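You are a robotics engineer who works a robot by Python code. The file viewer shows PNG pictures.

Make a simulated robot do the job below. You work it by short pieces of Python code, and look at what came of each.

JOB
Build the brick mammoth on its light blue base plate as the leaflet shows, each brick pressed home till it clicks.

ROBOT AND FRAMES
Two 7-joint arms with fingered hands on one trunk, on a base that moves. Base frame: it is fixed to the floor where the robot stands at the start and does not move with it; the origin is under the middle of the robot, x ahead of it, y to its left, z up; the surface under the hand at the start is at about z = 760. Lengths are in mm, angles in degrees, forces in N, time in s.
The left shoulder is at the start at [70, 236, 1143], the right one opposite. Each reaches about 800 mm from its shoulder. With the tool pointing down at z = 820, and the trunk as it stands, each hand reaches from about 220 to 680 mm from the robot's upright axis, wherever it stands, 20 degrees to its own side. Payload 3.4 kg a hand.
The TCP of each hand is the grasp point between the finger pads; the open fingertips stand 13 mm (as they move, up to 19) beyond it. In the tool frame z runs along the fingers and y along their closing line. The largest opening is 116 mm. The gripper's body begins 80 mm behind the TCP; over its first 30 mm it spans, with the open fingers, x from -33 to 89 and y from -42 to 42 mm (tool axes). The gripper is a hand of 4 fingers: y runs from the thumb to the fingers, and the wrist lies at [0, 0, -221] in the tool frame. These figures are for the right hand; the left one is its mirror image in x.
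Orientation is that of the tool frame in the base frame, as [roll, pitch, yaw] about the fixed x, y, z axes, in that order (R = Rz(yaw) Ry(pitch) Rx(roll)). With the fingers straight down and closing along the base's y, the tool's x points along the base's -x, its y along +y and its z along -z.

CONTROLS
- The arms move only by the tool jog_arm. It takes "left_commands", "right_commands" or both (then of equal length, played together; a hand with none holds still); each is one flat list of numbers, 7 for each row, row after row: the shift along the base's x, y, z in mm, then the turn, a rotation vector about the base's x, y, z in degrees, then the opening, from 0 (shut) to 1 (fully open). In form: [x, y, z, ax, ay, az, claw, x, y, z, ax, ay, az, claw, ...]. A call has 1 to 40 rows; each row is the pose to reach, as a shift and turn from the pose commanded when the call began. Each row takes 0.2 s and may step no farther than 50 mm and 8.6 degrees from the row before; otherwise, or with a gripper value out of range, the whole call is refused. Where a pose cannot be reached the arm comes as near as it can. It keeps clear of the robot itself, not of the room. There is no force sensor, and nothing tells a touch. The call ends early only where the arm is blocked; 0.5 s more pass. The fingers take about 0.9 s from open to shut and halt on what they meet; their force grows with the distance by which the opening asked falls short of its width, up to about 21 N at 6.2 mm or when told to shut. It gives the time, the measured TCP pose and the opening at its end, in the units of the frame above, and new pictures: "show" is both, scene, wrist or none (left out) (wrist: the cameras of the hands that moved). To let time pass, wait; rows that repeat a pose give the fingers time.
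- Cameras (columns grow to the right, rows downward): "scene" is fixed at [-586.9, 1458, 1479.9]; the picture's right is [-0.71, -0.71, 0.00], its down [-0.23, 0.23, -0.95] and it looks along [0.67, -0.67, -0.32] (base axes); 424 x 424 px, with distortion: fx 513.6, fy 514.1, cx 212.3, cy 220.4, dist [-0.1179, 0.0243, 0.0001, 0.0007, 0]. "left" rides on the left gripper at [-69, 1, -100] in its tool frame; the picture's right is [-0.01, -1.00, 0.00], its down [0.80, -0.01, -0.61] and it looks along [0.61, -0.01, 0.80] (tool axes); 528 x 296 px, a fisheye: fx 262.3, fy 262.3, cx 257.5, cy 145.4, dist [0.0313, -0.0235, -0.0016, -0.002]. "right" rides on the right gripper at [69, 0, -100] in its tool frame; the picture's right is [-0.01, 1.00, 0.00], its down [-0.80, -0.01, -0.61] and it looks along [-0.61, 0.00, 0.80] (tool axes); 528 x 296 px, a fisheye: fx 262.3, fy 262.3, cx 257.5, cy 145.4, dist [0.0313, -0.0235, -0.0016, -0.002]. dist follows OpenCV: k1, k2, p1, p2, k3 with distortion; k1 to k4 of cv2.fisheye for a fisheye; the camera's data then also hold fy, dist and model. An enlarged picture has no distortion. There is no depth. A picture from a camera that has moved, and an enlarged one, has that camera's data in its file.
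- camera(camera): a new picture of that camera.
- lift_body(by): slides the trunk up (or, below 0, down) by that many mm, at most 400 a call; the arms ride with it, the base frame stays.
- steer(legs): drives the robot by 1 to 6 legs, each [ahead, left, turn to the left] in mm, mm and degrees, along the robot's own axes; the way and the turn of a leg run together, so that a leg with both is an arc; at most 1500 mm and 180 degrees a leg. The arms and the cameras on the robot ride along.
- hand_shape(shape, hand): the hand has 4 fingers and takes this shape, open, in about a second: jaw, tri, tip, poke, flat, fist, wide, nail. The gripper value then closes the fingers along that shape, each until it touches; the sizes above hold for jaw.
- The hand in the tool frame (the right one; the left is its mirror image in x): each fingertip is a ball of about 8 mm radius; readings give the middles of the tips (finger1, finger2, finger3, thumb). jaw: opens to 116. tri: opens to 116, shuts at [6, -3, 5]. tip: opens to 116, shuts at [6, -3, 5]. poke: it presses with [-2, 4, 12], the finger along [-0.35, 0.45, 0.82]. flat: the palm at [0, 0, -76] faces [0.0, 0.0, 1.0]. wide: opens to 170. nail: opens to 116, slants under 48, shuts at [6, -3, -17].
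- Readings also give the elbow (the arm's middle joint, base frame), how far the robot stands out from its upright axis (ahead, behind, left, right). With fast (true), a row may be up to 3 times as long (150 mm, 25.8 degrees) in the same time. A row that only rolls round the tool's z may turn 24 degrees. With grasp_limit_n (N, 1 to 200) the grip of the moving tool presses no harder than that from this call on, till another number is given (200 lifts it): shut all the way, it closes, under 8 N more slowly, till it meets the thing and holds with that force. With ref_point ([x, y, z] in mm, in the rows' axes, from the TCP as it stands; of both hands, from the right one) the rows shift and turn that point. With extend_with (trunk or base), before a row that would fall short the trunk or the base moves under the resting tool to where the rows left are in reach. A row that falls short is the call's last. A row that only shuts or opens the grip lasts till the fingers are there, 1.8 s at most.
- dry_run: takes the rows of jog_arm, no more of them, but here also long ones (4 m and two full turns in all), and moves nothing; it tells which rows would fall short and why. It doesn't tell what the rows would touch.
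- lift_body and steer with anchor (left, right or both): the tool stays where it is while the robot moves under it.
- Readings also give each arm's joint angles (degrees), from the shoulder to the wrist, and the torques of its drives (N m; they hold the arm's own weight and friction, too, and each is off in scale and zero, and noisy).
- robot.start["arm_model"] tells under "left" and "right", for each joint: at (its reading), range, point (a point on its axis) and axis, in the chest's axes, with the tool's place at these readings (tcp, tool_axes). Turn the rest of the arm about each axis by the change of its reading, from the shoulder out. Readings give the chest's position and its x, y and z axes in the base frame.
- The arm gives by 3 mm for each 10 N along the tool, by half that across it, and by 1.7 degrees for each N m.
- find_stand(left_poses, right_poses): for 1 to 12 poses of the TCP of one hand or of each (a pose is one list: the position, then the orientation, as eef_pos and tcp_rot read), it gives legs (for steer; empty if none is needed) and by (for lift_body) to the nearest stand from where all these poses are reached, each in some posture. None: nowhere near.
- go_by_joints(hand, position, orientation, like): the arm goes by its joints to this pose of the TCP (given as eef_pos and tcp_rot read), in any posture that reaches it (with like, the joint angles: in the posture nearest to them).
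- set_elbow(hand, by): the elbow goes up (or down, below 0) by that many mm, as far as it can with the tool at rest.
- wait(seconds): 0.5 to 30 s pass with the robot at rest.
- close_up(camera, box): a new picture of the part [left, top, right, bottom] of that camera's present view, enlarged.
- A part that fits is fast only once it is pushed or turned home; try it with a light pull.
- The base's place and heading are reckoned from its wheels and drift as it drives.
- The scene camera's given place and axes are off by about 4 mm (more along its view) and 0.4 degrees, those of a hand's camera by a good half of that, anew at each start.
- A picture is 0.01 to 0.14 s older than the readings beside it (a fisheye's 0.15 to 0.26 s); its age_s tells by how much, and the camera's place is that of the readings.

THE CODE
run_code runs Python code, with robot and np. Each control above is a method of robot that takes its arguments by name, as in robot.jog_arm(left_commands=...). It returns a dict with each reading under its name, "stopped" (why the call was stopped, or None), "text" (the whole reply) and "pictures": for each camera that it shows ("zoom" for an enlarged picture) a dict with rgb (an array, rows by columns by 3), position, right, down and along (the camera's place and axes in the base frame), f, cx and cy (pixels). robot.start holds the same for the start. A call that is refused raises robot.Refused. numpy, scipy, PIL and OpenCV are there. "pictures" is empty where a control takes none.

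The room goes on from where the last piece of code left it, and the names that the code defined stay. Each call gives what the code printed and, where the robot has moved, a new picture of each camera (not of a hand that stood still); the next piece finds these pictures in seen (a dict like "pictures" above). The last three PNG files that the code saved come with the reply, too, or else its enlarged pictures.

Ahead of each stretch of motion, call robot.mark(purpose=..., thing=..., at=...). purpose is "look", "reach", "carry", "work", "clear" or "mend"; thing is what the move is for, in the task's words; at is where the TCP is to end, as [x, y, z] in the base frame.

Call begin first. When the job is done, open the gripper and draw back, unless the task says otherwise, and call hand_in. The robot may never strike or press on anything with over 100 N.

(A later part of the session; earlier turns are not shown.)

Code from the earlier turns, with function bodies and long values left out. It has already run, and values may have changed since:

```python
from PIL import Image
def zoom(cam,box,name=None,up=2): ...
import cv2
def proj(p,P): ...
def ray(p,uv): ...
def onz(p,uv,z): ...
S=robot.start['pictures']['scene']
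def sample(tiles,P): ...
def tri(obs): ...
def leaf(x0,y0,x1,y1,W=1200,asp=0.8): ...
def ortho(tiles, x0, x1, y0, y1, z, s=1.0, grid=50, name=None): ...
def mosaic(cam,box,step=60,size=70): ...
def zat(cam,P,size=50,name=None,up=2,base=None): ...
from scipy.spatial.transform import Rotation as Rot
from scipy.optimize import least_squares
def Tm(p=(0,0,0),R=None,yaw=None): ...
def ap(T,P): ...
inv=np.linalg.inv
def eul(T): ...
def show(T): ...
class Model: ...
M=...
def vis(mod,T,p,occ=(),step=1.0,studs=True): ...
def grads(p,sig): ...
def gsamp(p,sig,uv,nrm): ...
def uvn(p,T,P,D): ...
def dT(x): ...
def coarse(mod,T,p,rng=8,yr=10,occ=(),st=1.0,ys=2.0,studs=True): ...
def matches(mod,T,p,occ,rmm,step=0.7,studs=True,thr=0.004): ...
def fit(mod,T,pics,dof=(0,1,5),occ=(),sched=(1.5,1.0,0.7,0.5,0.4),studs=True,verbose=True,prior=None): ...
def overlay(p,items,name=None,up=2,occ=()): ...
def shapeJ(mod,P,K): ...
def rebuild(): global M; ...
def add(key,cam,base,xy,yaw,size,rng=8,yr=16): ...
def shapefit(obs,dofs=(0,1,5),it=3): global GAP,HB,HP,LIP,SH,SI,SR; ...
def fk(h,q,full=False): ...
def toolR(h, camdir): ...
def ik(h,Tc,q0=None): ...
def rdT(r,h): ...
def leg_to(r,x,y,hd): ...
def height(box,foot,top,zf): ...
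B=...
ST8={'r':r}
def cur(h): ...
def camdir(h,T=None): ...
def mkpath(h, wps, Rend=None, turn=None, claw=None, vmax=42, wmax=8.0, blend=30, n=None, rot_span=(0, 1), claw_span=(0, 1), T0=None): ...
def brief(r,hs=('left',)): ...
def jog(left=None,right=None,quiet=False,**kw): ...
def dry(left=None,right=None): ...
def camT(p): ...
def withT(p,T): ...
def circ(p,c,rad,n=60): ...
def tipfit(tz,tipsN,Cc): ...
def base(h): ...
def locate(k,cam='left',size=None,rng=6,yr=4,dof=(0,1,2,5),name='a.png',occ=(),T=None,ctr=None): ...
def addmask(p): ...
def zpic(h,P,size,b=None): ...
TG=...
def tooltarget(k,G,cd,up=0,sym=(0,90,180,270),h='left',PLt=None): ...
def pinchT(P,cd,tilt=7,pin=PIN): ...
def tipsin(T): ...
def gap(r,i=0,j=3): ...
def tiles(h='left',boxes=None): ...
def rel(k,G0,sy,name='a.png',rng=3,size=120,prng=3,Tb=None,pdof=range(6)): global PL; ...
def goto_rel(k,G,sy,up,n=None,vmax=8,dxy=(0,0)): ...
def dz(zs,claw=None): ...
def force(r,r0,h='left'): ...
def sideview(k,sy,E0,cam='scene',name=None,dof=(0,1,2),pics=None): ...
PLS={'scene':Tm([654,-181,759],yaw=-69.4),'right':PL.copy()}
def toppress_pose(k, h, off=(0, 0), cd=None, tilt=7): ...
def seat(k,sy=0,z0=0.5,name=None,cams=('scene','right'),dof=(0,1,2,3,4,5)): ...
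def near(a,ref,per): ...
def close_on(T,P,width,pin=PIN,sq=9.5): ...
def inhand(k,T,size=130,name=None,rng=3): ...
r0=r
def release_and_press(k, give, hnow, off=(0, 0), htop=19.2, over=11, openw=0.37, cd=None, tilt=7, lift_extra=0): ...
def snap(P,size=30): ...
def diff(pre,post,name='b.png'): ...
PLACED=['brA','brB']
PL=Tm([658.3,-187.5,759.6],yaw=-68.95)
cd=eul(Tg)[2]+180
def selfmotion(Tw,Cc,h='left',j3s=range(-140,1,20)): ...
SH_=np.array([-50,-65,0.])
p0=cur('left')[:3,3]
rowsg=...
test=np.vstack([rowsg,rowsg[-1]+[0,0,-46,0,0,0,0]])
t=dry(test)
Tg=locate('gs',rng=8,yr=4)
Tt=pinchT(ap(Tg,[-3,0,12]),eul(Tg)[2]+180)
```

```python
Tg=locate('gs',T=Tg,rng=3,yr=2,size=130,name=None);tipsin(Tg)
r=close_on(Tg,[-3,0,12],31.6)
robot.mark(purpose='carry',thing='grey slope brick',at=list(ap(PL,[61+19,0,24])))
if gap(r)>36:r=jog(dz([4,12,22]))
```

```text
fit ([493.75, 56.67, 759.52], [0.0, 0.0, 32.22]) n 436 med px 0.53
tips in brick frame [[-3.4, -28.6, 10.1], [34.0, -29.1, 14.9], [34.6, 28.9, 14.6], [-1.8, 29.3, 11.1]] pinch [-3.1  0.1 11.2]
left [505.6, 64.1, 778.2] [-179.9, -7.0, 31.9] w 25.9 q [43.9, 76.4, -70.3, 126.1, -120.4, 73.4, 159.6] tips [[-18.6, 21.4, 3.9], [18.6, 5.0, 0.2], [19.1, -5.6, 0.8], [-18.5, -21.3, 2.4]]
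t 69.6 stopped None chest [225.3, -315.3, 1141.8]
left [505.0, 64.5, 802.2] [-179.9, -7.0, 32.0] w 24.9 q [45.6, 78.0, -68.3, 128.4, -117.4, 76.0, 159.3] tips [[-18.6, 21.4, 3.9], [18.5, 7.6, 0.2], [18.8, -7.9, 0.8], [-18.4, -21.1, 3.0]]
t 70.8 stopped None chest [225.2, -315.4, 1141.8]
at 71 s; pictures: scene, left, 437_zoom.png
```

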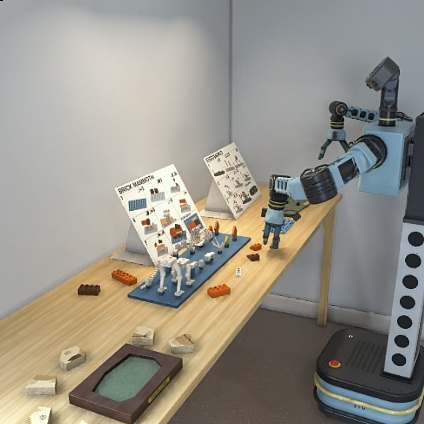

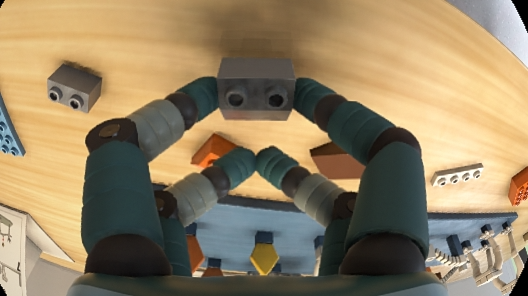

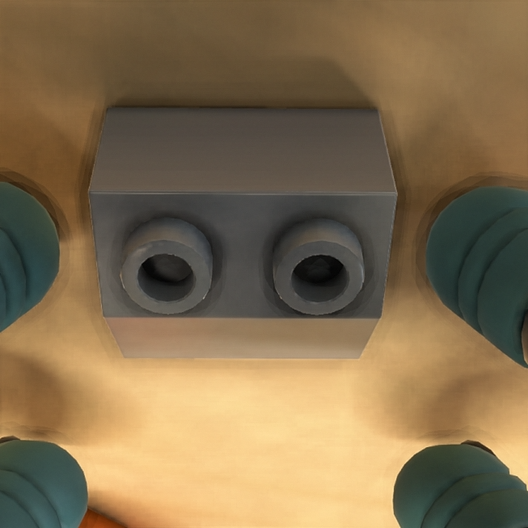

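```python
def fingermask(p):
    h,w=p['rgb'].shape[:2];m=np.zeros((h,w),np.uint8);Tt=cur('left')
    for t in np.array(ST8['r']['left_fingertips']):
        s=np.sign(t[1]) if abs(t[1])>2 else 1;x=19*np.sign(t[0])
        a=np.array([x,t[1],t[2]]);b=np.array([x,s*(45+0.45*(abs(t[1])-21)),-36]);c=np.array([x,s*30,-78])
        pts=[(a+(b-a)*f,8.5+4*f) for f in np.linspace(0,1,12)]+[(b+(c-b)*f,13) for f in np.linspace(0,1,10)]
        for q,rad in pts[2:]:
            W=ap(Tt,q)
            if (W-p['position'])@p['along']<rad+5:continue
            cv2.fillConvexPoly(m,np.clip(circ(p,W,rad,16),-5000,5000).astype(np.int32),1)
    return m>0
def full_mask(p):
    addmask(p);p['mask']=p['mask']|fingermask(p);return p
def fitS(items,T,pics,dof,occ=(),sched=(1.2,0.7,0.5,0.4)):
    dof=list(dof)
    for rmm in sched:
        ms=[]
        for i,(m,L) in enumerate(items):
            oc=list(occ)+[(m2,T@L2) for j,(m2,L2) in enumerate(items) if j!=i and j!=0]
            for p in pics:
                P,q,n,w,K=matches(m,T@L,p,oc,rmm)
                if len(P):ms.append((p,ap(L,P),q,n,w))
        def res(x):
            y=np.zeros(6);y[dof]=x;T1=T@dT(y)
            return np.concatenate([((proj(p,ap(T1,P))-q)*n).sum(1)*w for p,P,q,n,w in ms])
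        s=least_squares(res,np.zeros(len(dof)),loss='cauchy',f_scale=0.7)
        y=np.zeros(6);y[dof]=s.x;T=T@dT(y)
    return T,len(s.fun),float(np.median(abs(s.fun)))
ZB=0.55
def struct(skip=None):return [(M['plate'],np.eye(4))]+[(M[B[j][0]],Tm([0,0,ZB])@TG[j]) for j in PLACED if j!=skip]
def rel(k,G0,sy,name='a.png',rng=3,size=120,prng=4,Tb=None,pdof=(0,1,2,5),bdof=range(6)):
    global PL
    m=M[B[k][0]];Tt=cur('left');b=base('left')
    Tb=Tt@G0 if Tb is None else Tb
    pb=full_mask(zpic('left',ap(Tb,[0,0,m.h/2]),size,b))
    P_=Tm(PL[:3,3],R=Rot.from_euler('xyz',[-0.12,-0.1,eul(PL)[2]],degrees=True).as_matrix());it_=struct(k)
    ts=[full_mask(p) for p in tiles()];wide=full_mask(withT(zoom('left',[143,0,373,230]),camT(b)))
    oc=lambda P_:[(m2,P_@L) for m2,L in it_[1:]]
    if prng:P_=coarse(M['plate'],P_,wide,prng,1,[(m,Tb)]+oc(P_),ys=1.0)
    if rng:Tb=coarse(m,Tb,pb,rng,4,oc(P_),st=0.75)
    Tb=fit(m,Tb,pb,dof=bdof,occ=oc(P_),verbose=False)
    P_,n,e=fitS(it_,P_,ts,pdof,[(m,Tb)],sched=(1.5,1.0,0.7,0.5,0.4))
    Ep=inv(P_@Tm(TG[k][:3,3]))@Tb@Tm(yaw=-sy-eul(TG[k])[2]);G=inv(Tt)@Tb
    print('plate',show(P_),n,round(e,2));print('G',show(G));print('brick vs target (plate axes)',show(Ep))
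    if name:overlay(wide,[(m,Tb)]+[(m2,P_@L) for m2,L in it_],name)
    PL=P_;return G,Ep
G=inhand('gs',Tm([0,0,23])@Tg)
Tt,sy=tooltarget('gs',G,110,up=9,sym=(0,));print(show(Tt),sy,camdir('left',Tt))
p0=cur('left')[:3,3]
rows=mkpath('left',[p0+[10,-15,40],Tt[:3,3]+[0,0,50],Tt[:3,3]],Tt[:3,:3],turn=-100,blend=40,rot_span=(0,0.85))
print(len(rows));t=dry(rows)
if t.startswith('every row'):r=jog(rows)
```

```text
fit ([492.51, 56.85, 783.36], [0.47, 0.27, 31.8]) n 395 med px 0.4
G ([-16.83, -0.1, 16.91], [-179.65, -7.27, 0.21])
tips in brick frame [[-3.3, -21.4, 12.8], [33.0, -7.4, 21.1], [33.3, 8.1, 20.4], [-3.4, 21.1, 13.5]] pinch [-3.7 -0.  12. ]
([686.59, -260.79, 793.91], [179.62, -7.26, -68.69]) 0 111.31000951948165
17
every row is in reach
left fingertips at the last pose, as now bent (base frame): [[662.0, -251.0, 787.0], [688.0, -280.0, 796.0], [702.0, -275.0, 795.0], [701.0, -236.0, 787.0]]
left [687.7, -260.7, 793.2] [179.1, -7.1, -68.5] w 24.9 q [64.7, 5.1, -80.8, 74.4, -113.3, 82.6, 73.7] tips [[-18.6, 21.4, 3.9], [18.5, 7.6, 0.2], [19.2, -8.5, 0.7], [-17.6, -21.9, 3.9]]
t 74.9 stopped None chest [227.2, -317.3, 1142.7]
at 75 s; pictures: scene, left, 442_zoom.png
```

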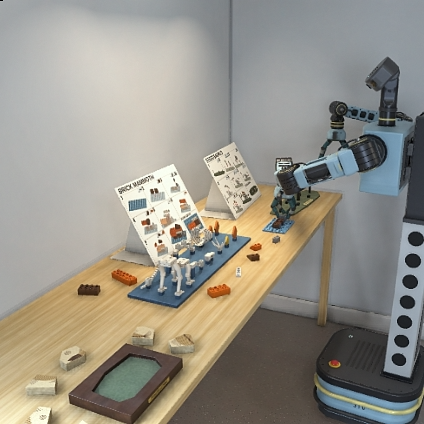

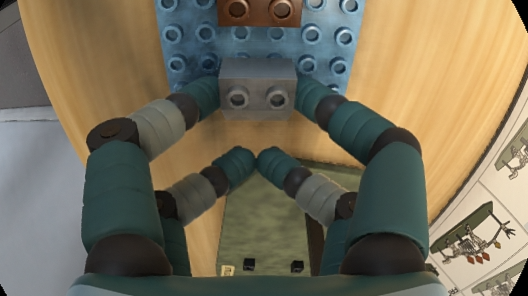

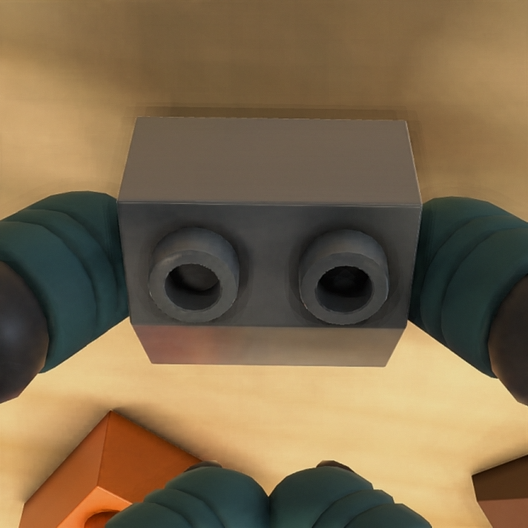

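```python
G,E=rel('gs',G,sy)
```

```text
plate ([659.05, -185.24, 759.74], [-0.12, -0.1, -68.91]) 1235 0.52
G ([-16.89, -0.54, 16.86], [179.84, -7.16, 0.28])
brick vs target (plate axes) ([2.06, -0.27, 8.12], [-0.9, 0.15, 0.03])
at 75 s; pictures: a.png
```

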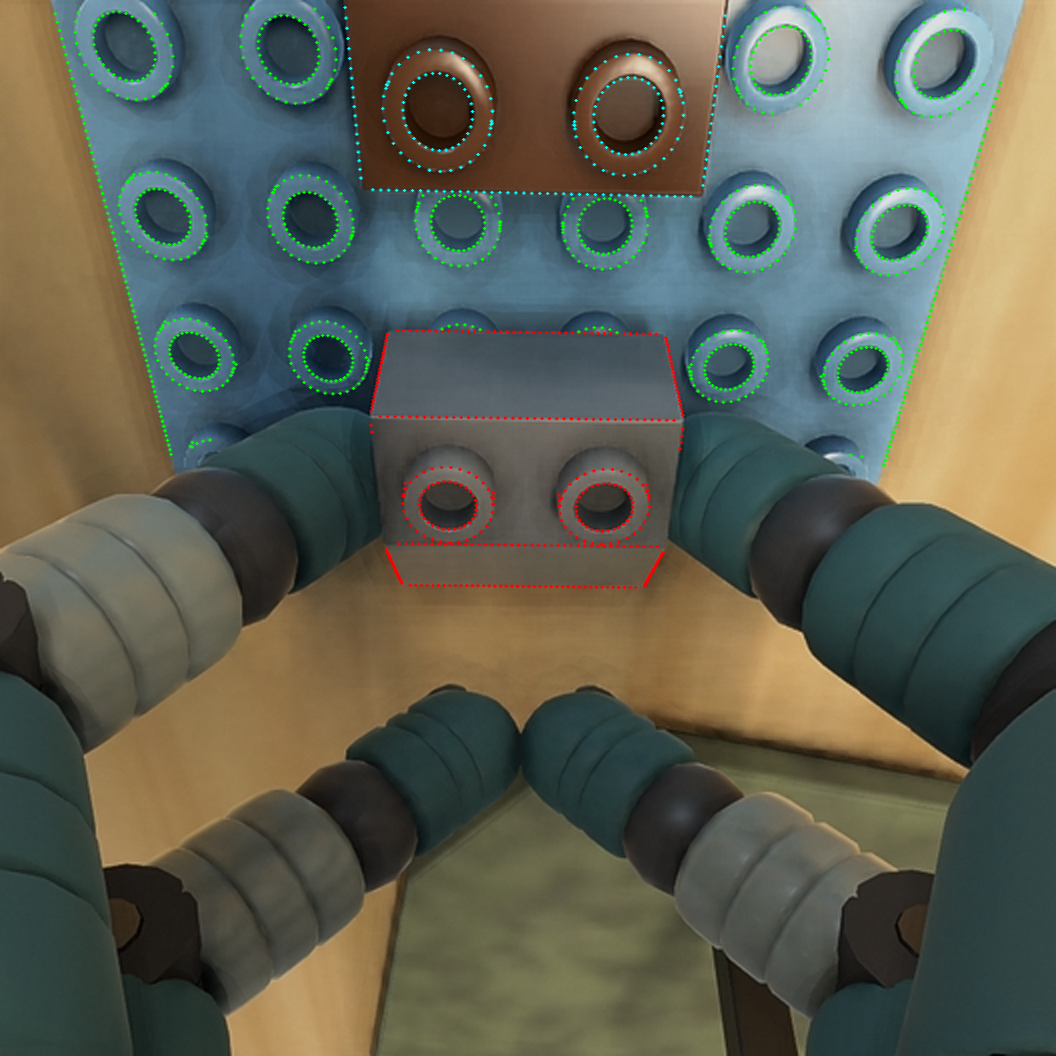

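```python
def align_push(k,G,sy,thing,push=-1.0,tol=0.7,hover=5.9,**kw):
    global r,r0
    for it in range(3):
        r=jog(goto_rel(k,G,sy,hover),quiet=True);r0=r
        G,E=rel(k,G,sy,name=None,**kw)
        if np.linalg.norm(E[:2,3])<tol and abs(eul(E)[2])<0.8 and max(abs(eul(E)[:2]))<2:break
    else:
        print('not aligned');return G,E,None
    robot.mark(purpose='work',thing=thing,at=list((PL@TG[k]@Tm(yaw=sy)@inv(G))[:3,3]))
    rows=goto_rel(k,G,sy,push,n=3);z0=(inv(PL)@cur('left'))[2,3]
    r=jog(rows);print('F',force(r,r0))
    G,E=rel(k,G,sy,name='a.png',**kw);give=(inv(PL)@cur('left'))[2,3]-(z0+rows[-1][2]);print('give',give)
    return G,E,give
G,E,give=align_push('gs',G,sy,'grey slope brick')
```

```text
plate ([660.2, -183.8, 760.3], [-0.12, -0.1, -68.92]) 1262 0.55
G ([-16.88, -0.39, 16.7], [179.78, -7.11, 0.29])
brick vs target (plate axes) ([-0.08, -0.18, 5.73], [0.24, -0.29, 0.07])
left [687.5, -258.1, 788.0] [-180.0, -6.8, -68.8] w 25.1 q [64.4, 5.5, -81.6, 74.9, -114.2, 81.9, 73.5] tips [[-18.6, 21.4, 3.9], [18.5, 7.6, 0.2], [18.8, -7.0, 0.0], [-17.7, -21.0, 4.5]]
t 77.4 stopped None chest [225.4, -317.7, 1143.2]
F (array([-1.3,  1. ,  7.6]), 6.5)
plate ([659.4, -185.11, 760.12], [-0.12, -0.1, -68.8]) 1237 0.6
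G ([-16.31, -0.2, 15.8], [179.9, -5.17, 0.09])
brick vs target (plate axes) ([-0.09, -0.02, 3.76], [0.04, -1.53, -0.09])
give 3.6849067996639633
at 77 s; pictures: scene, left, a.png
```

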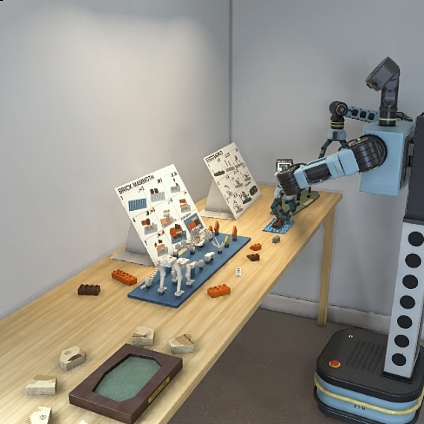

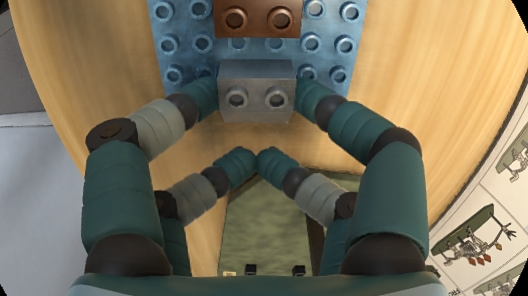

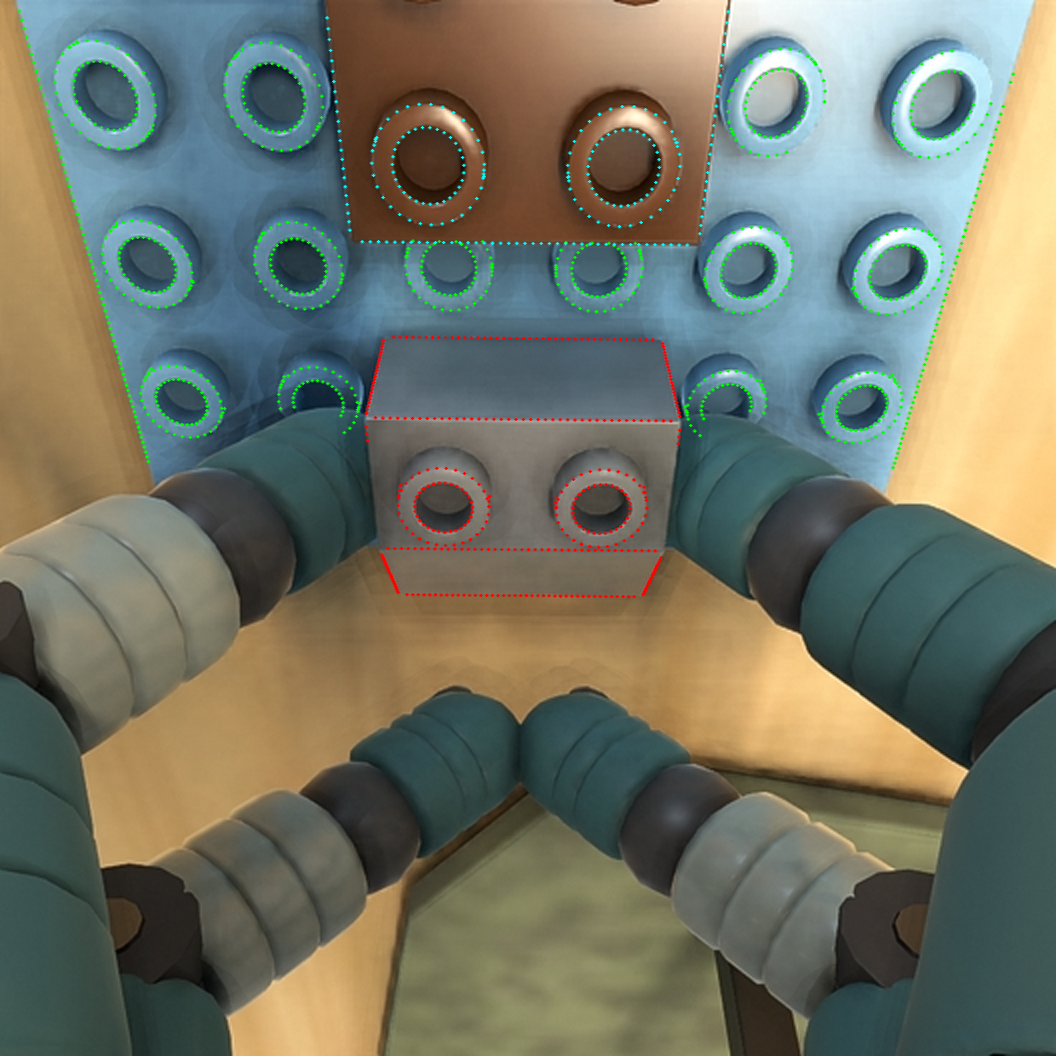

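```python
r=release_and_press('gs',give,3.2,off=(-3.5,0),over=14);print(force(r,r0))
```

```text
left [687.8, -260.4, 800.8] [-179.9, -6.9, -68.8] w 0.4 q [65.5, 5.5, -80.8, 75.6, -113.3, 83.2, 74.0] tips [[-19.4, 8.9, 2.9], [18.9, 7.2, 5.5], [19.0, -3.9, 4.2], [-17.1, -2.3, 3.2]]
t 82.4 stopped None chest [224.1, -317.6, 1142.7]
(array([-3.4, -0.6, 20.9]), 19.7)
at 82 s; pictures: scene, left
```

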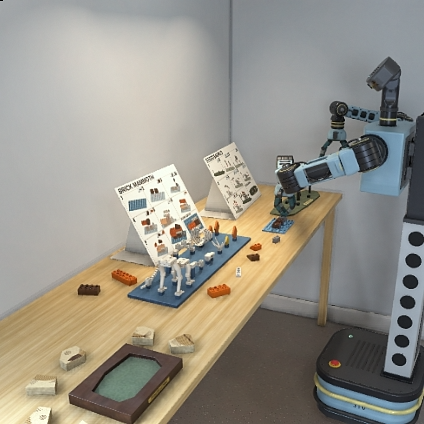

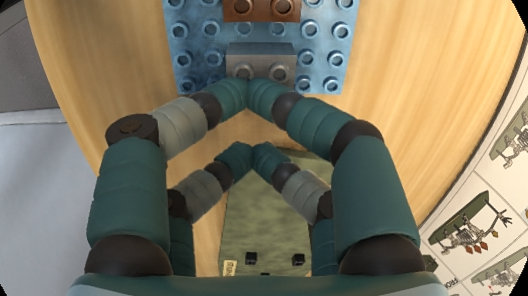

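```python
G2,E=rel('gs',G,sy,name='a.png',Tb=PL@TG['gs']@Tm([0,0,0.8],yaw=sy),size=100);seat('gs')
zat('scene',ap(PLS['scene'],[45,0,15]),30,'b.png',base=S);
Rb=robot.camera(camera='right')['pictures']['right'];zat('right',ap(PLS['right'],[55,0,15]),44,'c.png',base=Rb);
```

```text
plate ([660.64, -185.18, 758.82], [-0.12, -0.1, -68.53]) 1392 0.55
G ([-20.08, -2.17, 31.24], [179.84, -2.91, -0.18])
brick vs target (plate axes) ([-0.22, 0.03, 2.05], [0.04, -3.89, -0.08])
gs z by ('scene', 'right') [-0.1, 0.95] joint ([1.52, 0.29, 0.96], [0.57, -3.72, -1.24])
at 82 s; pictures: a.png, b.png, c.png
```

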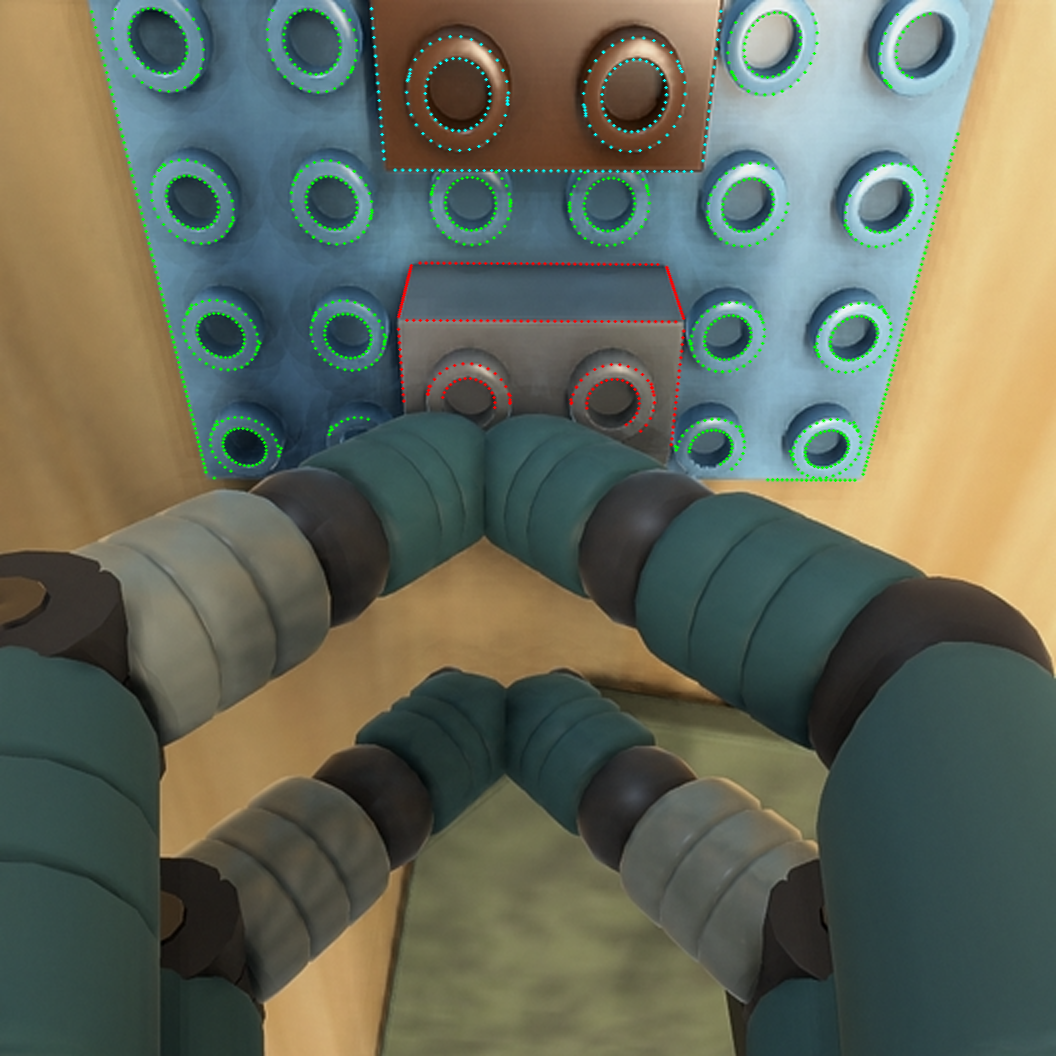

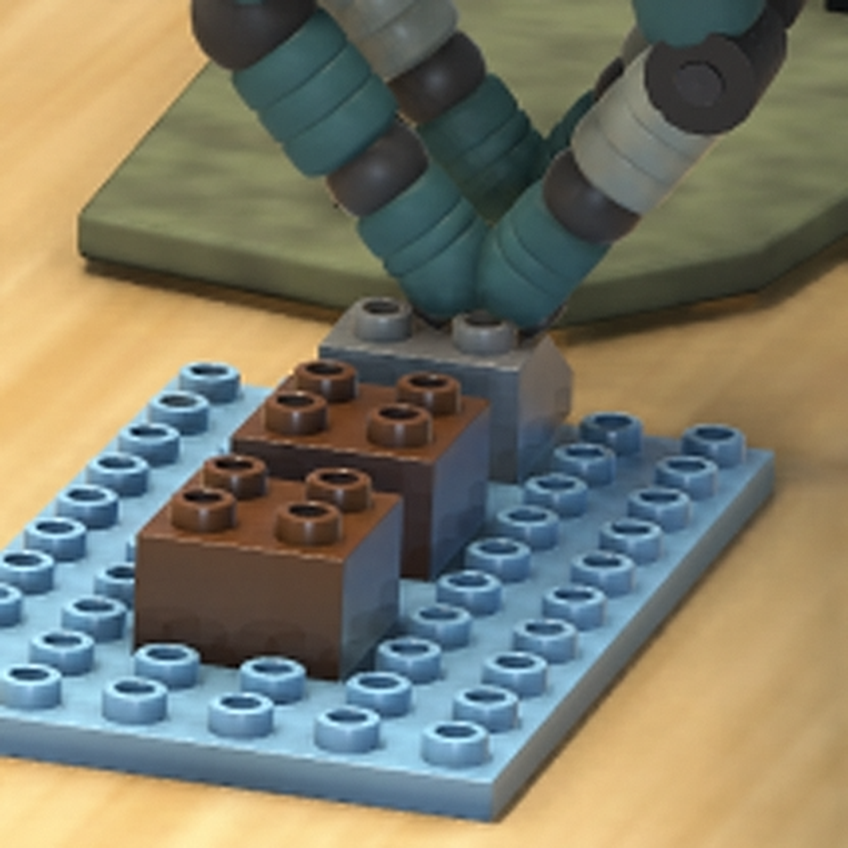

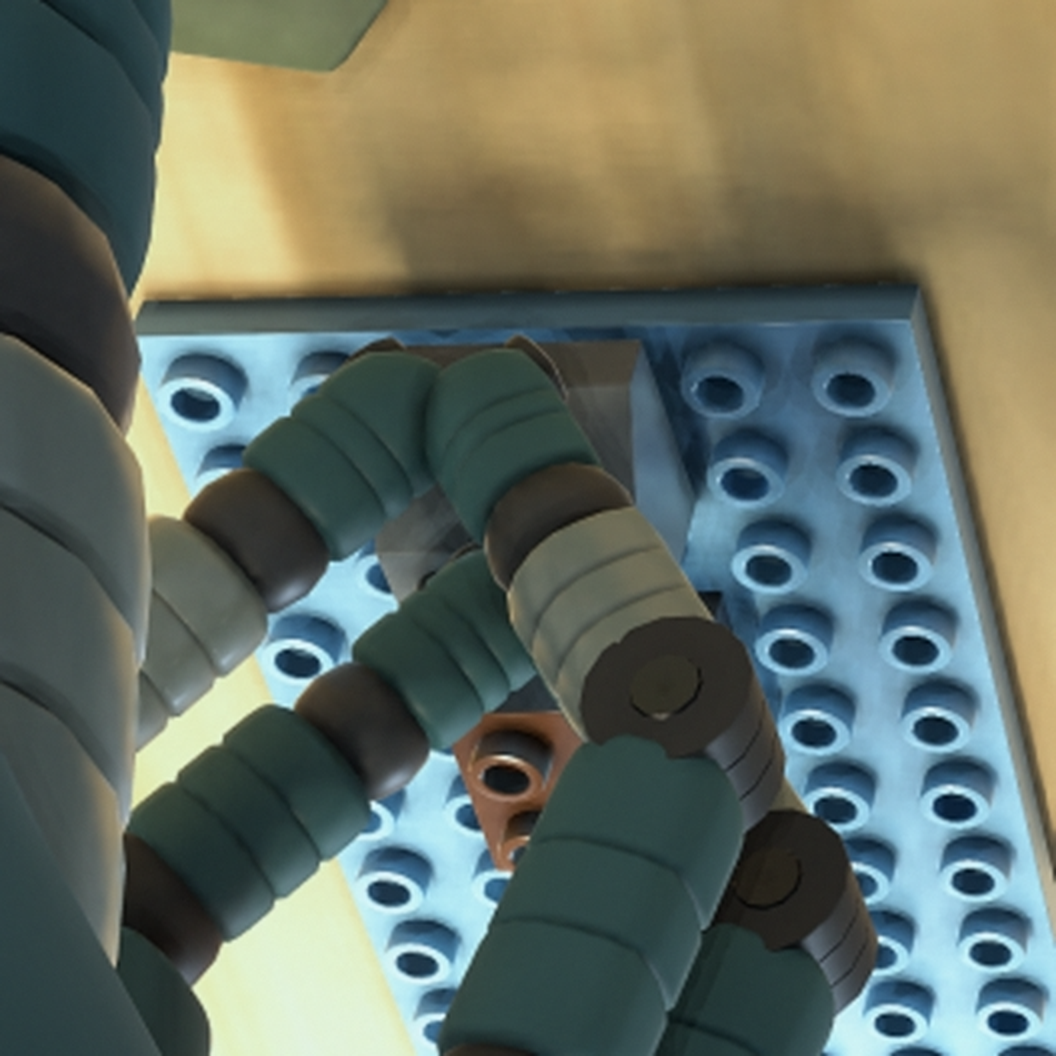

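```python
ex=PL[:3,0]
r=jog([list(ex*2+[0,0,-2])+[0,0,0,0],list(ex*4+[0,0,-4.5])+[0,0,0,0],list(ex*4+[0,0,-7])+[0,0,0,0]]);print(force(r,r0))
G2,E=rel('gs',G,sy,name='a.png',Tb=PL@TG['gs']@Tm([0,0,1.0],yaw=sy),size=100);tipsin(cur('left')@G2)
zat('right',ap(PLS['right'],[55,0,15]),44,'c.png',base=Rb);
```

```text
left [688.1, -260.6, 800.1] [-179.9, -6.4, -69.0] w 0.4 q [65.6, 4.2, -81.1, 73.8, -113.4, 83.4, 73.6] tips [[-19.4, 8.9, 2.9], [18.4, 6.6, 3.9], [19.0, -3.4, 4.3], [-18.7, -0.3, 2.7]]
t 83.6 stopped None chest [221.7, -316.6, 1142.8]
(array([-4.7,  3.9, 31.5]), 27.4)
plate ([660.85, -183.65, 759.58], [-0.12, -0.1, -68.69]) 1406 0.51
G ([-21.51, -2.41, 30.86], [179.67, -6.39, -0.1])
brick vs target (plate axes) ([-0.32, -0.02, 0.95], [-0.12, 0.09, -0.19])
tips in brick frame [[-1.0, -11.5, 28.0], [36.7, -9.3, 31.2], [37.3, 0.7, 30.9], [-0.3, -2.3, 28.3]] pinch [-0.4 -2.6 26.5]
at 84 s; pictures: scene, a.png, c.png
```

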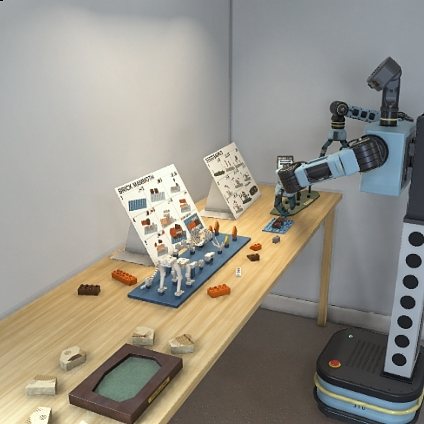

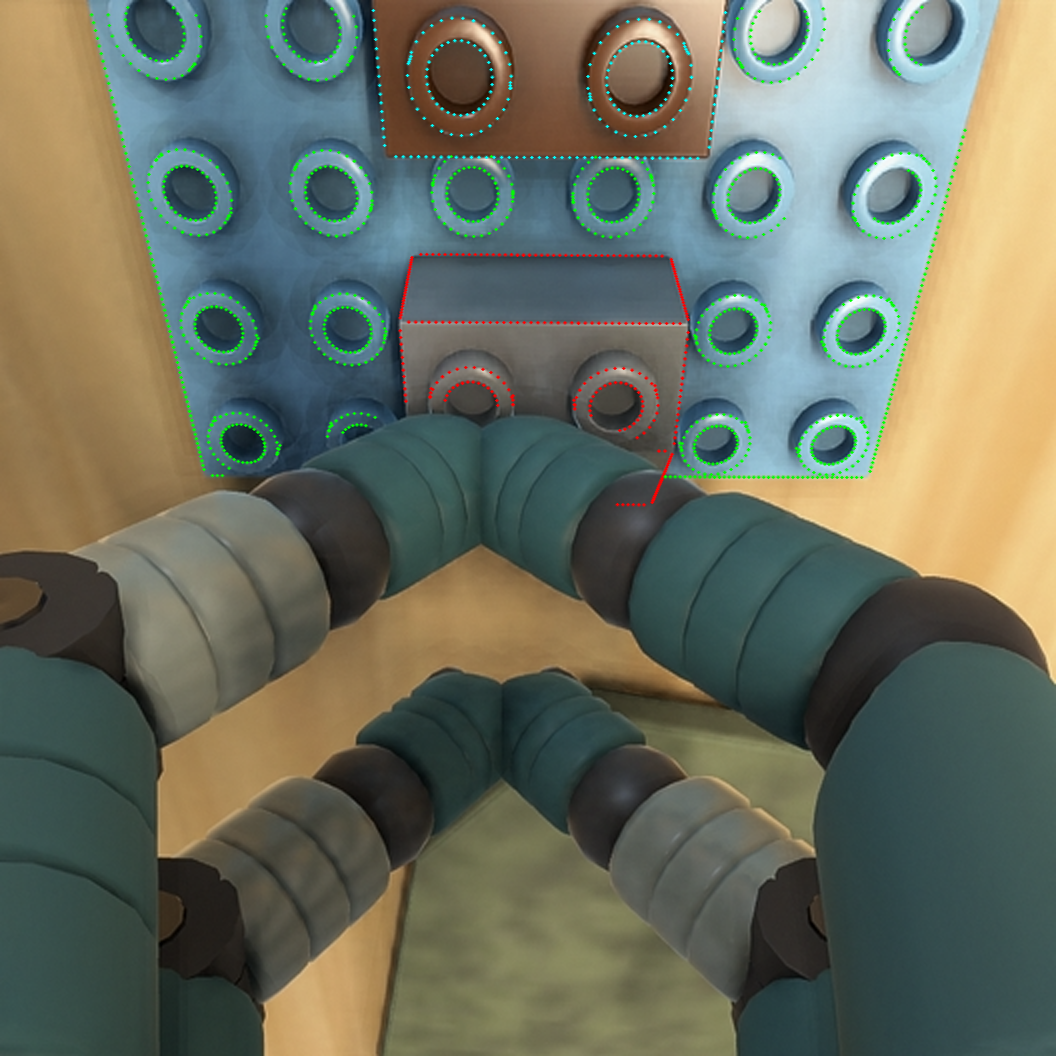

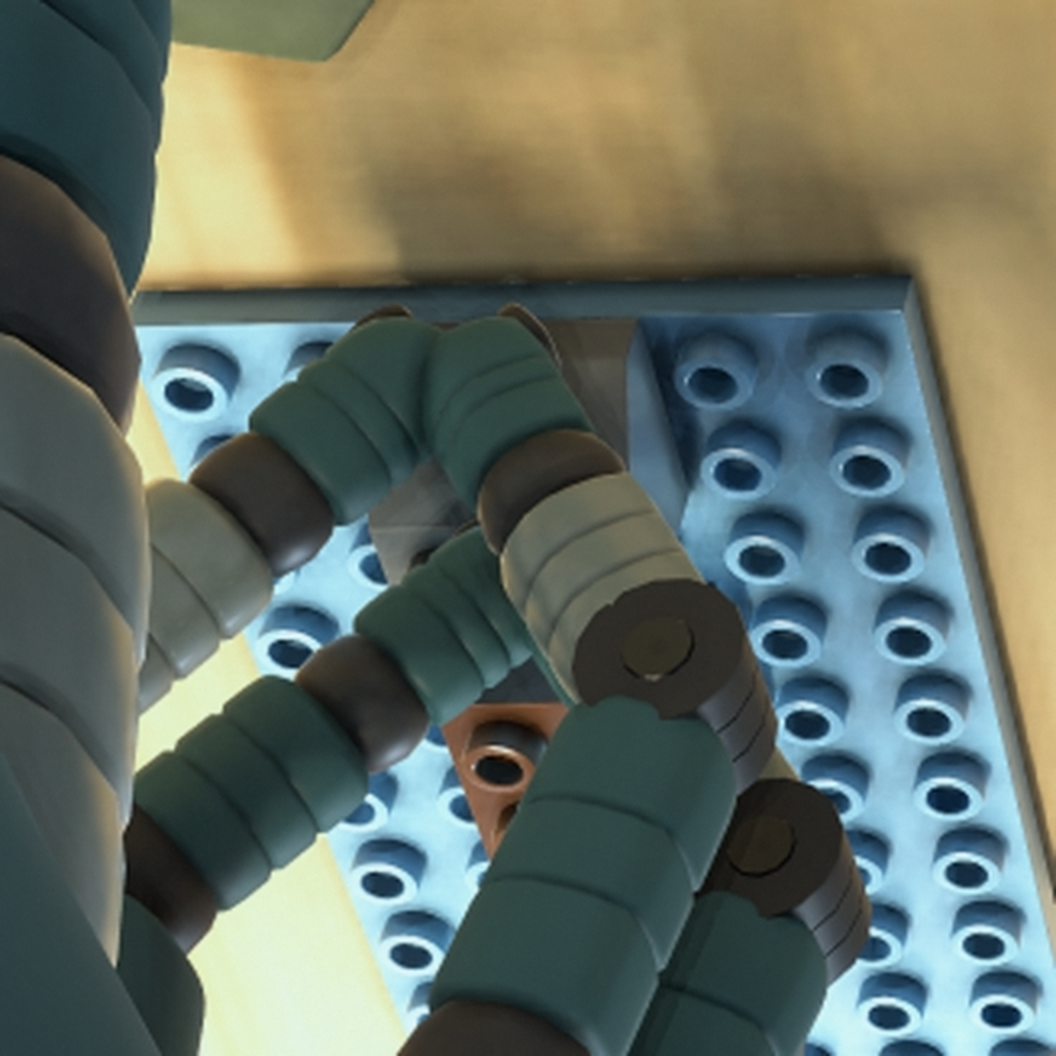

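```python
PLACED=['brA','brB','gs']
T12=B['g12'][1];cd=eul(T12)[2]+180
GIVE=17.0
def mk_loaded(wps,R,give,**kw):
    # path for a hand whose command stands 'give' mm under its real place
    T0=cur('left').copy();T0[2,3]-=give
    return mkpath('left',wps,R,T0=T0,**kw)
Tt=pinchT(ap(T12,[0,0,55]),cd);p0=cur('left')[:3,3]
robot.mark(purpose='reach',thing='grey 1x2 brick',at=list(Tt[:3,3]-[0,0,43]))
rows=mk_loaded([p0+[0,0,45],Tt[:3,3]+[0,0,22],Tt[:3,3]],Tt[:3,:3],GIVE,turn=74,claw=0.45,blend=25,rot_span=(0.2,1),claw_span=(0.25,0.8))
t=dry(rows);print(len(rows))
if t.startswith('every row'):r=jog(rows)
```

```text
every row is in reach
left fingertips at the last pose, as now bent (base frame): [[559.0, -47.0, 817.0], [596.0, -41.0, 822.0], [596.0, -31.0, 821.0], [558.0, -37.0, 817.0]]
14
left [577.3, -34.8, 823.8] [180.0, -8.1, 5.3] w 51.4 q [52.4, 54.5, -68.2, 122.1, -119.4, 87.8, 143.2] tips [[-19.1, 33.1, 4.9], [19.3, 34.3, 5.6], [19.4, -34.2, 4.6], [-18.9, -34.0, 4.9]]
t 86.8 stopped None chest [226.0, -316.1, 1143.1]
at 87 s; pictures: scene, right, left
```

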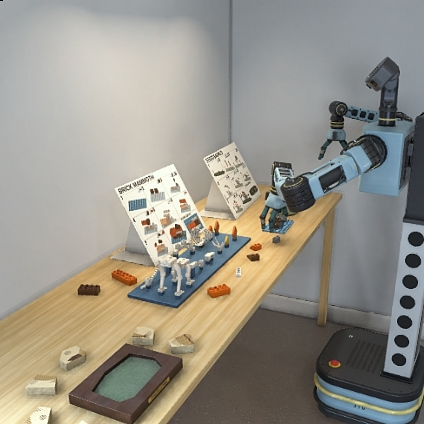

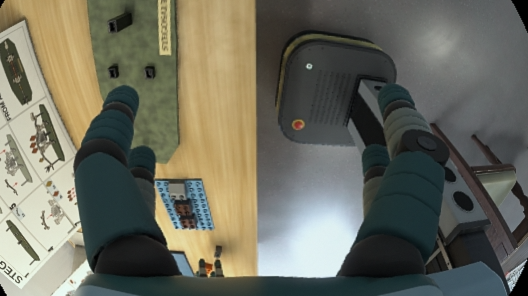

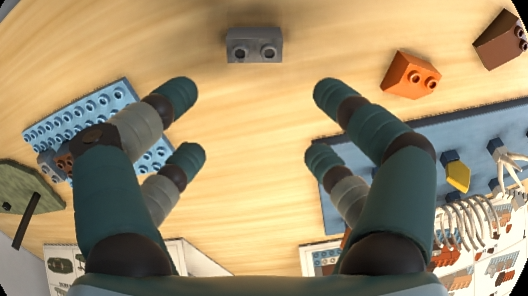

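```python
T12=locate('g12',rng=6,yr=4,name=None);print(show(inv(cur('left'))@T12))
Rb=robot.camera(camera='right')['pictures']['right']
def seatR(k,name='c.png',size=44,dof=(2,3,4)):
    Rb=robot.camera(camera='right')['pictures']['right']
    p=addmask(zat('right',ap(PLS['right'],[10,0,15]),80,base=Rb));it_=struct(k);m=M[B[k][0]]
    P_=coarse(M['plate'],PLS['right'],p,6,1,[(m2,PLS['right']@L) for m2,L in it_[1:]],ys=1.0)
    q=addmask(zat('right',ap(P_,TG[k][:3,3]+[0,0,8]),size,base=Rb))
    P_,n,e=fitS(it_,P_,[p,q],(0,1,2,5),[(m,P_@TG[k])]);PLS['right']=P_
    oc=[(m2,P_@L) for m2,L in it_]
    Tb=fit(m,P_@Tm([0,0,ZB])@TG[k],q,dof=dof,occ=oc,verbose=False);print(k,'right cam',show(inv(P_@TG[k])@Tb))
    if name:Image.fromarray(cv2.resize(q['rgb'],None,fx=2,fy=2,interpolation=cv2.INTER_CUBIC)).save(name)
for k in PLACED:seatR(k)
```

```text
fit ([556.95, -37.73, 757.98], [0.0, 0.0, 6.64]) n 341 med px 0.5
([-29.61, 1.03, 62.27], [-179.81, -8.1, -1.35])
brA right cam ([0.0, 0.0, 0.55], [0.05, 0.28, 0.0])
brB right cam ([-0.0, 0.0, 0.54], [0.2, 0.39, 0.0])
gs right cam ([-0.0, 0.0, 0.44], [0.22, 0.08, 0.0])
at 87 s; pictures: c.png
```

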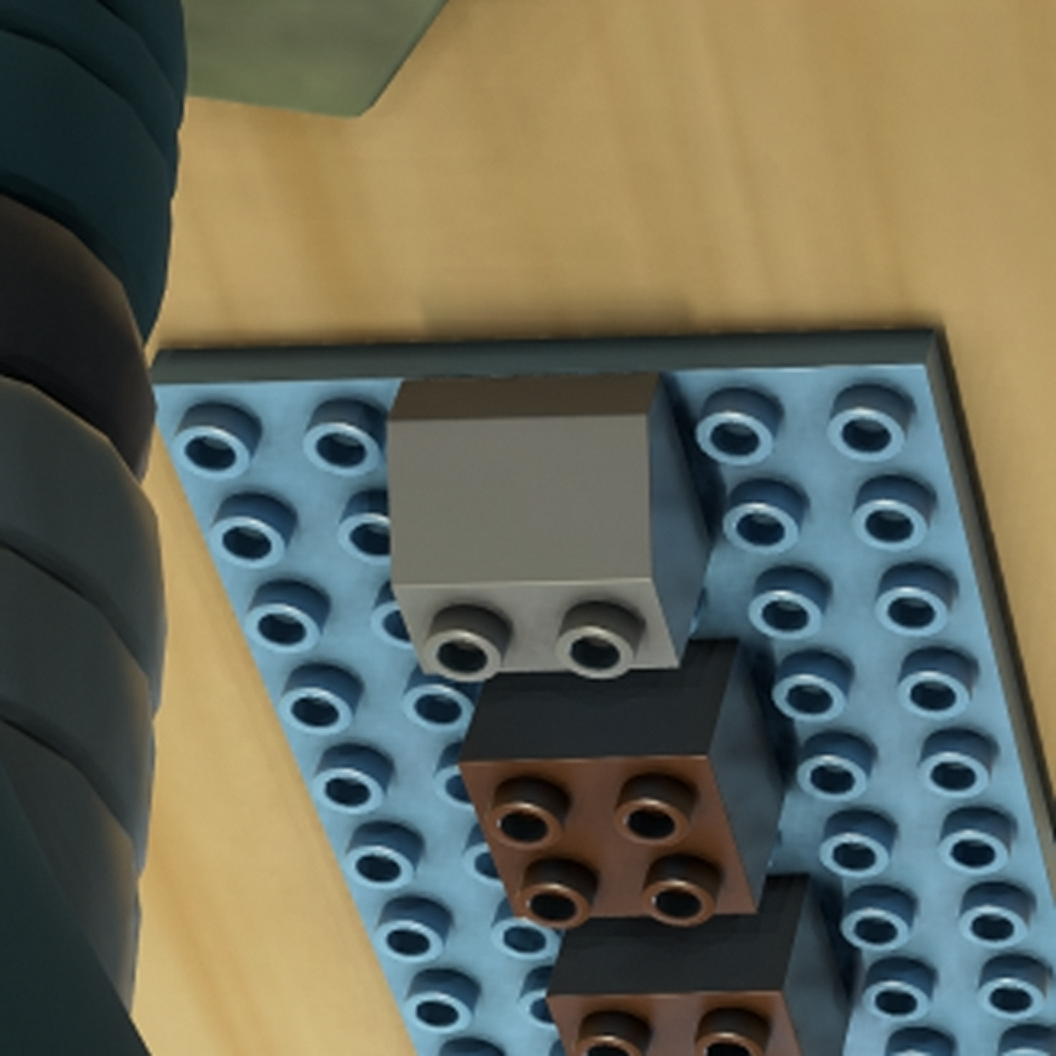

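```python
T12=locate('g12',T=Tm([557,-37,760],yaw=5),rng=3,yr=2,dof=(0,1,5),size=80)
T12=locate('g12',T=T12,rng=0,dof=(0,1,2,5),size=80)
Tt=pinchT(ap(T12,[0,0,12.5]),eul(T12)[2]+180)
r=jog(mkpath('left',[Tt[:3,3]+[0,0,24],Tt[:3,3]],Tt[:3,:3],claw=0.37,vmax=20,blend=10))
T12=locate('g12',T=T12,rng=3,yr=3,size=110,name='b.png');tipsin(T12)
```

```text
fit ([555.98, -37.87, 760.0], [0.0, 0.0, 6.83]) n 341 med px 0.89
fit ([556.97, -37.73, 757.93], [0.0, 0.0, 6.71]) n 341 med px 0.57
left [575.1, -35.7, 777.1] [-179.8, -7.0, 6.7] w 42.3 q [49.4, 52.8, -72.5, 117.4, -124.0, 82.7, 143.8] tips [[-19.4, 28.4, 5.1], [18.5, 29.3, 4.8], [19.5, -28.9, 4.8], [-19.2, -29.6, 5.0]]
t 88.0 stopped None chest [225.8, -316.0, 1143.2]
fit ([556.4, -37.47, 759.58], [0.0, 0.0, 5.49]) n 344 med px 0.5
tips in brick frame [[0.8, -28.8, 10.0], [38.4, -28.9, 14.9], [38.1, 29.3, 15.2], [-0.3, 29.2, 10.3]] pinch [ 0.5 -0.4 10.7]
at 88 s; pictures: scene, left, a.png, b.png
```

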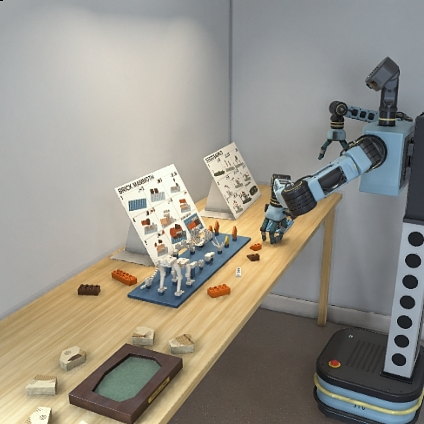

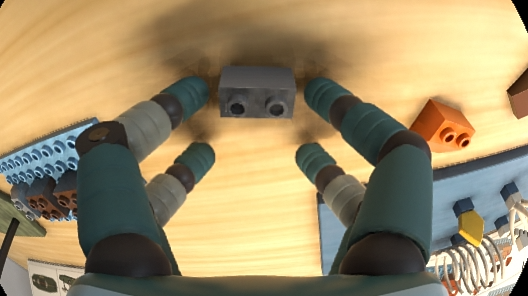

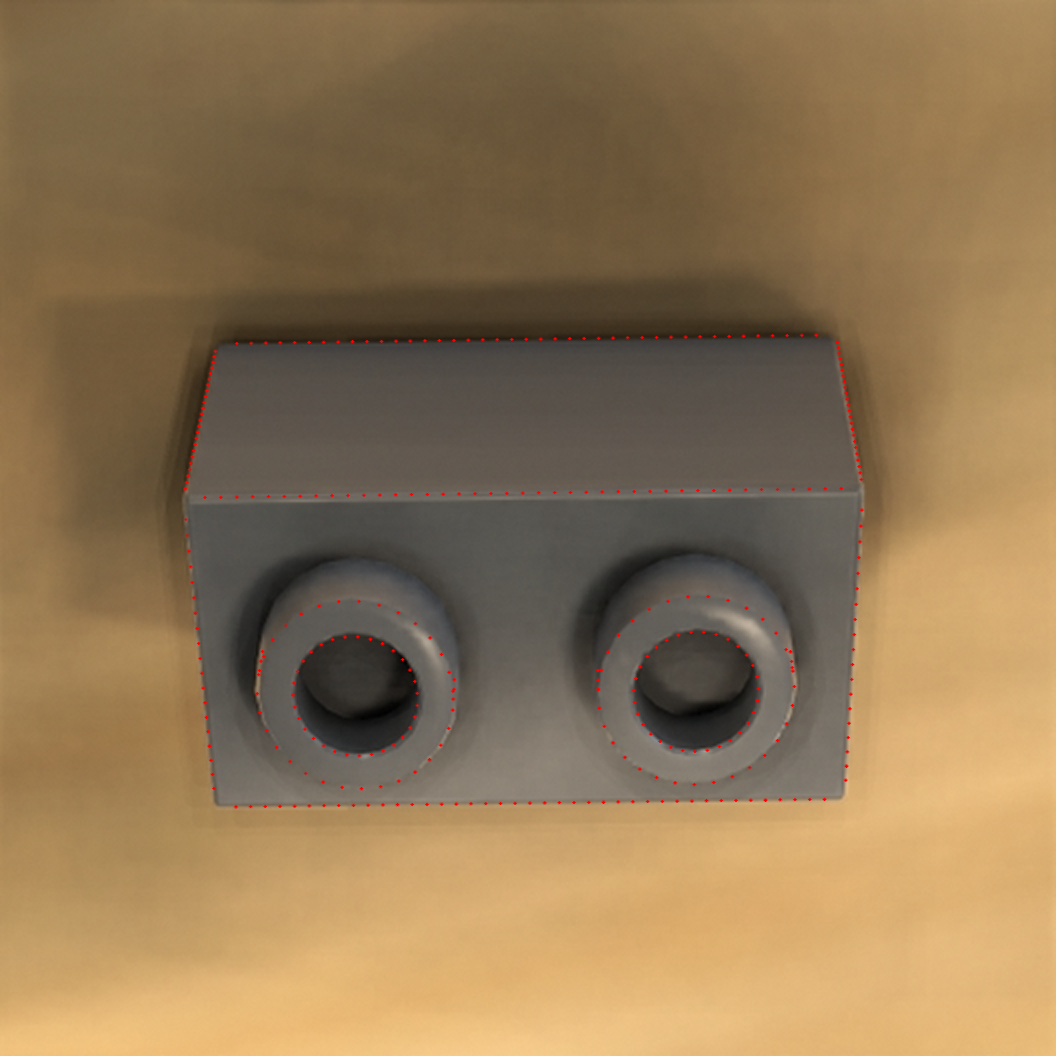

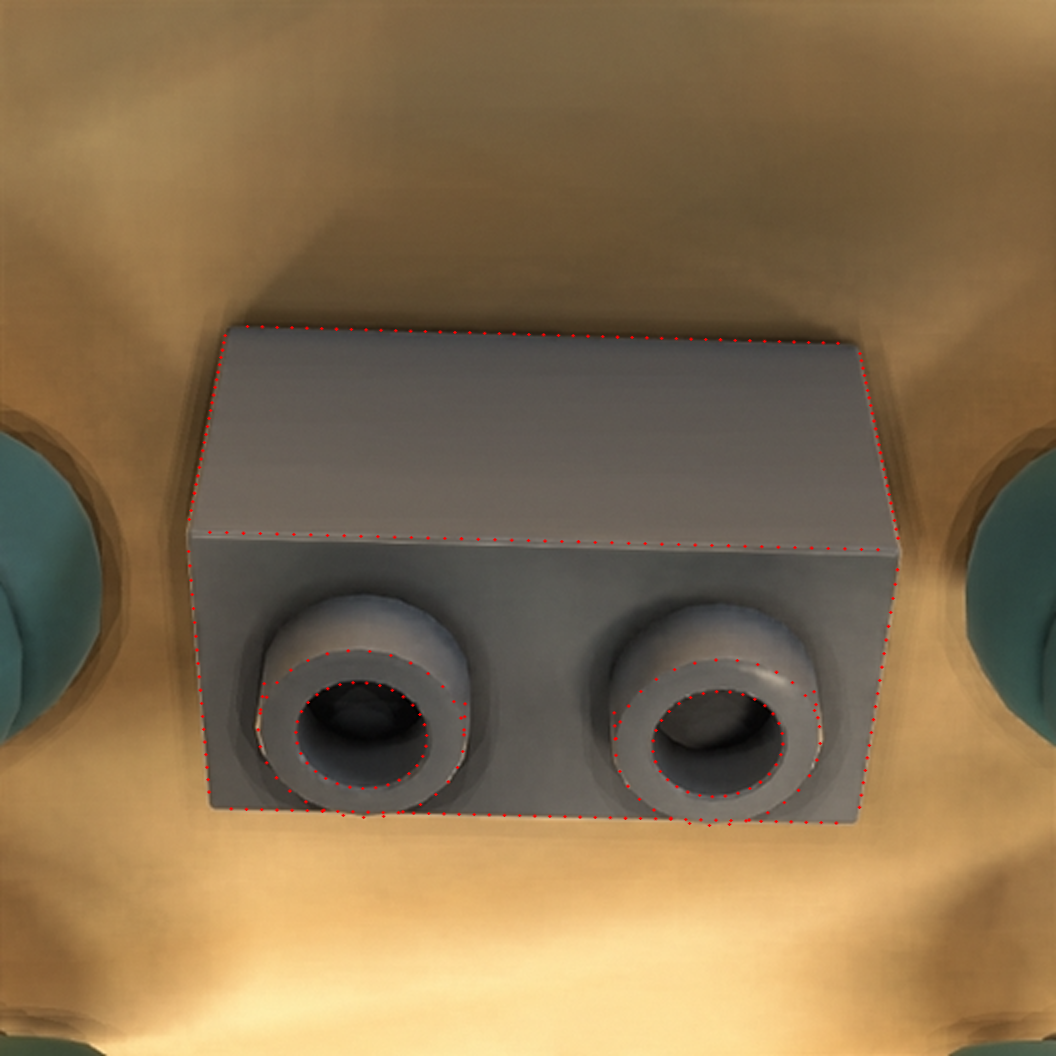

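```python
r=close_on(T12,[0,0,12.8],31.6)
robot.mark(purpose='carry',thing='grey 1x2 brick',at=list(ap(PL,[56+19,0,44])))
if gap(r)>36:
    r=jog(dz([4,12,22]))
    G=inhand('g12',Tm([0,0,22])@T12,size=110)
    Tt,sy=tooltarget('g12',G,110,up=9,sym=(0,180));print(show(Tt),sy,camdir('left',Tt))
    p0=cur('left')[:3,3]
    rows=mkpath('left',[p0+[5,-10,45],Tt[:3,3]+[0,0,35],Tt[:3,3]],Tt[:3,:3],turn=-75,blend=35,rot_span=(0,0.85))
    print(len(rows))
    if gap(r)>36 and abs(G[2,3]-17)<4:r=jog(rows)
```

```text
left [574.3, -35.6, 777.9] [-179.8, -7.0, 6.7] w 24.8 q [49.5, 53.0, -72.3, 117.8, -123.8, 82.9, 143.9] tips [[-19.2, 21.1, 4.1], [19.3, 5.7, -0.3], [19.4, -6.2, -0.9], [-19.1, -20.2, 3.8]]
t 89.9 stopped None chest [225.8, -316.0, 1143.2]
left [572.1, -34.3, 801.1] [-179.8, -7.0, 6.7] w 22.9 q [51.0, 53.9, -70.6, 120.2, -121.4, 85.7, 144.4] tips [[-18.7, 20.8, 5.1], [19.2, 10.0, 2.3], [18.9, -10.3, 1.8], [-19.4, -20.4, 5.3]]
t 91.2 stopped None chest [225.8, -315.9, 1143.2]
fit ([554.01, -36.76, 782.15], [0.01, 0.01, 5.5]) n 294 med px 0.44
G ([-20.42, 0.39, 16.58], [179.66, -7.01, 1.23])
tips in brick frame [[0.7, -20.4, 11.5], [37.8, -8.9, 19.0], [37.0, 11.4, 19.5], [-0.8, 20.7, 11.4]] pinch [-0.1  0.3 12.2]
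([688.55, -252.42, 813.26], [-179.93, -7.11, -67.48]) 0 112.51716045276515
13
left [690.4, -254.2, 812.7] [179.5, -6.8, -67.3] w 23.0 q [66.7, 6.5, -80.2, 76.9, -112.2, 84.4, 75.7] tips [[-18.7, 20.8, 5.1], [18.9, 10.6, 2.1], [18.5, -10.7, 2.2], [-19.5, -22.3, 5.1]]
t 94.4 stopped None chest [227.9, -316.7, 1144.4]
at 94 s; pictures: scene, left, 526_zoom.png
```

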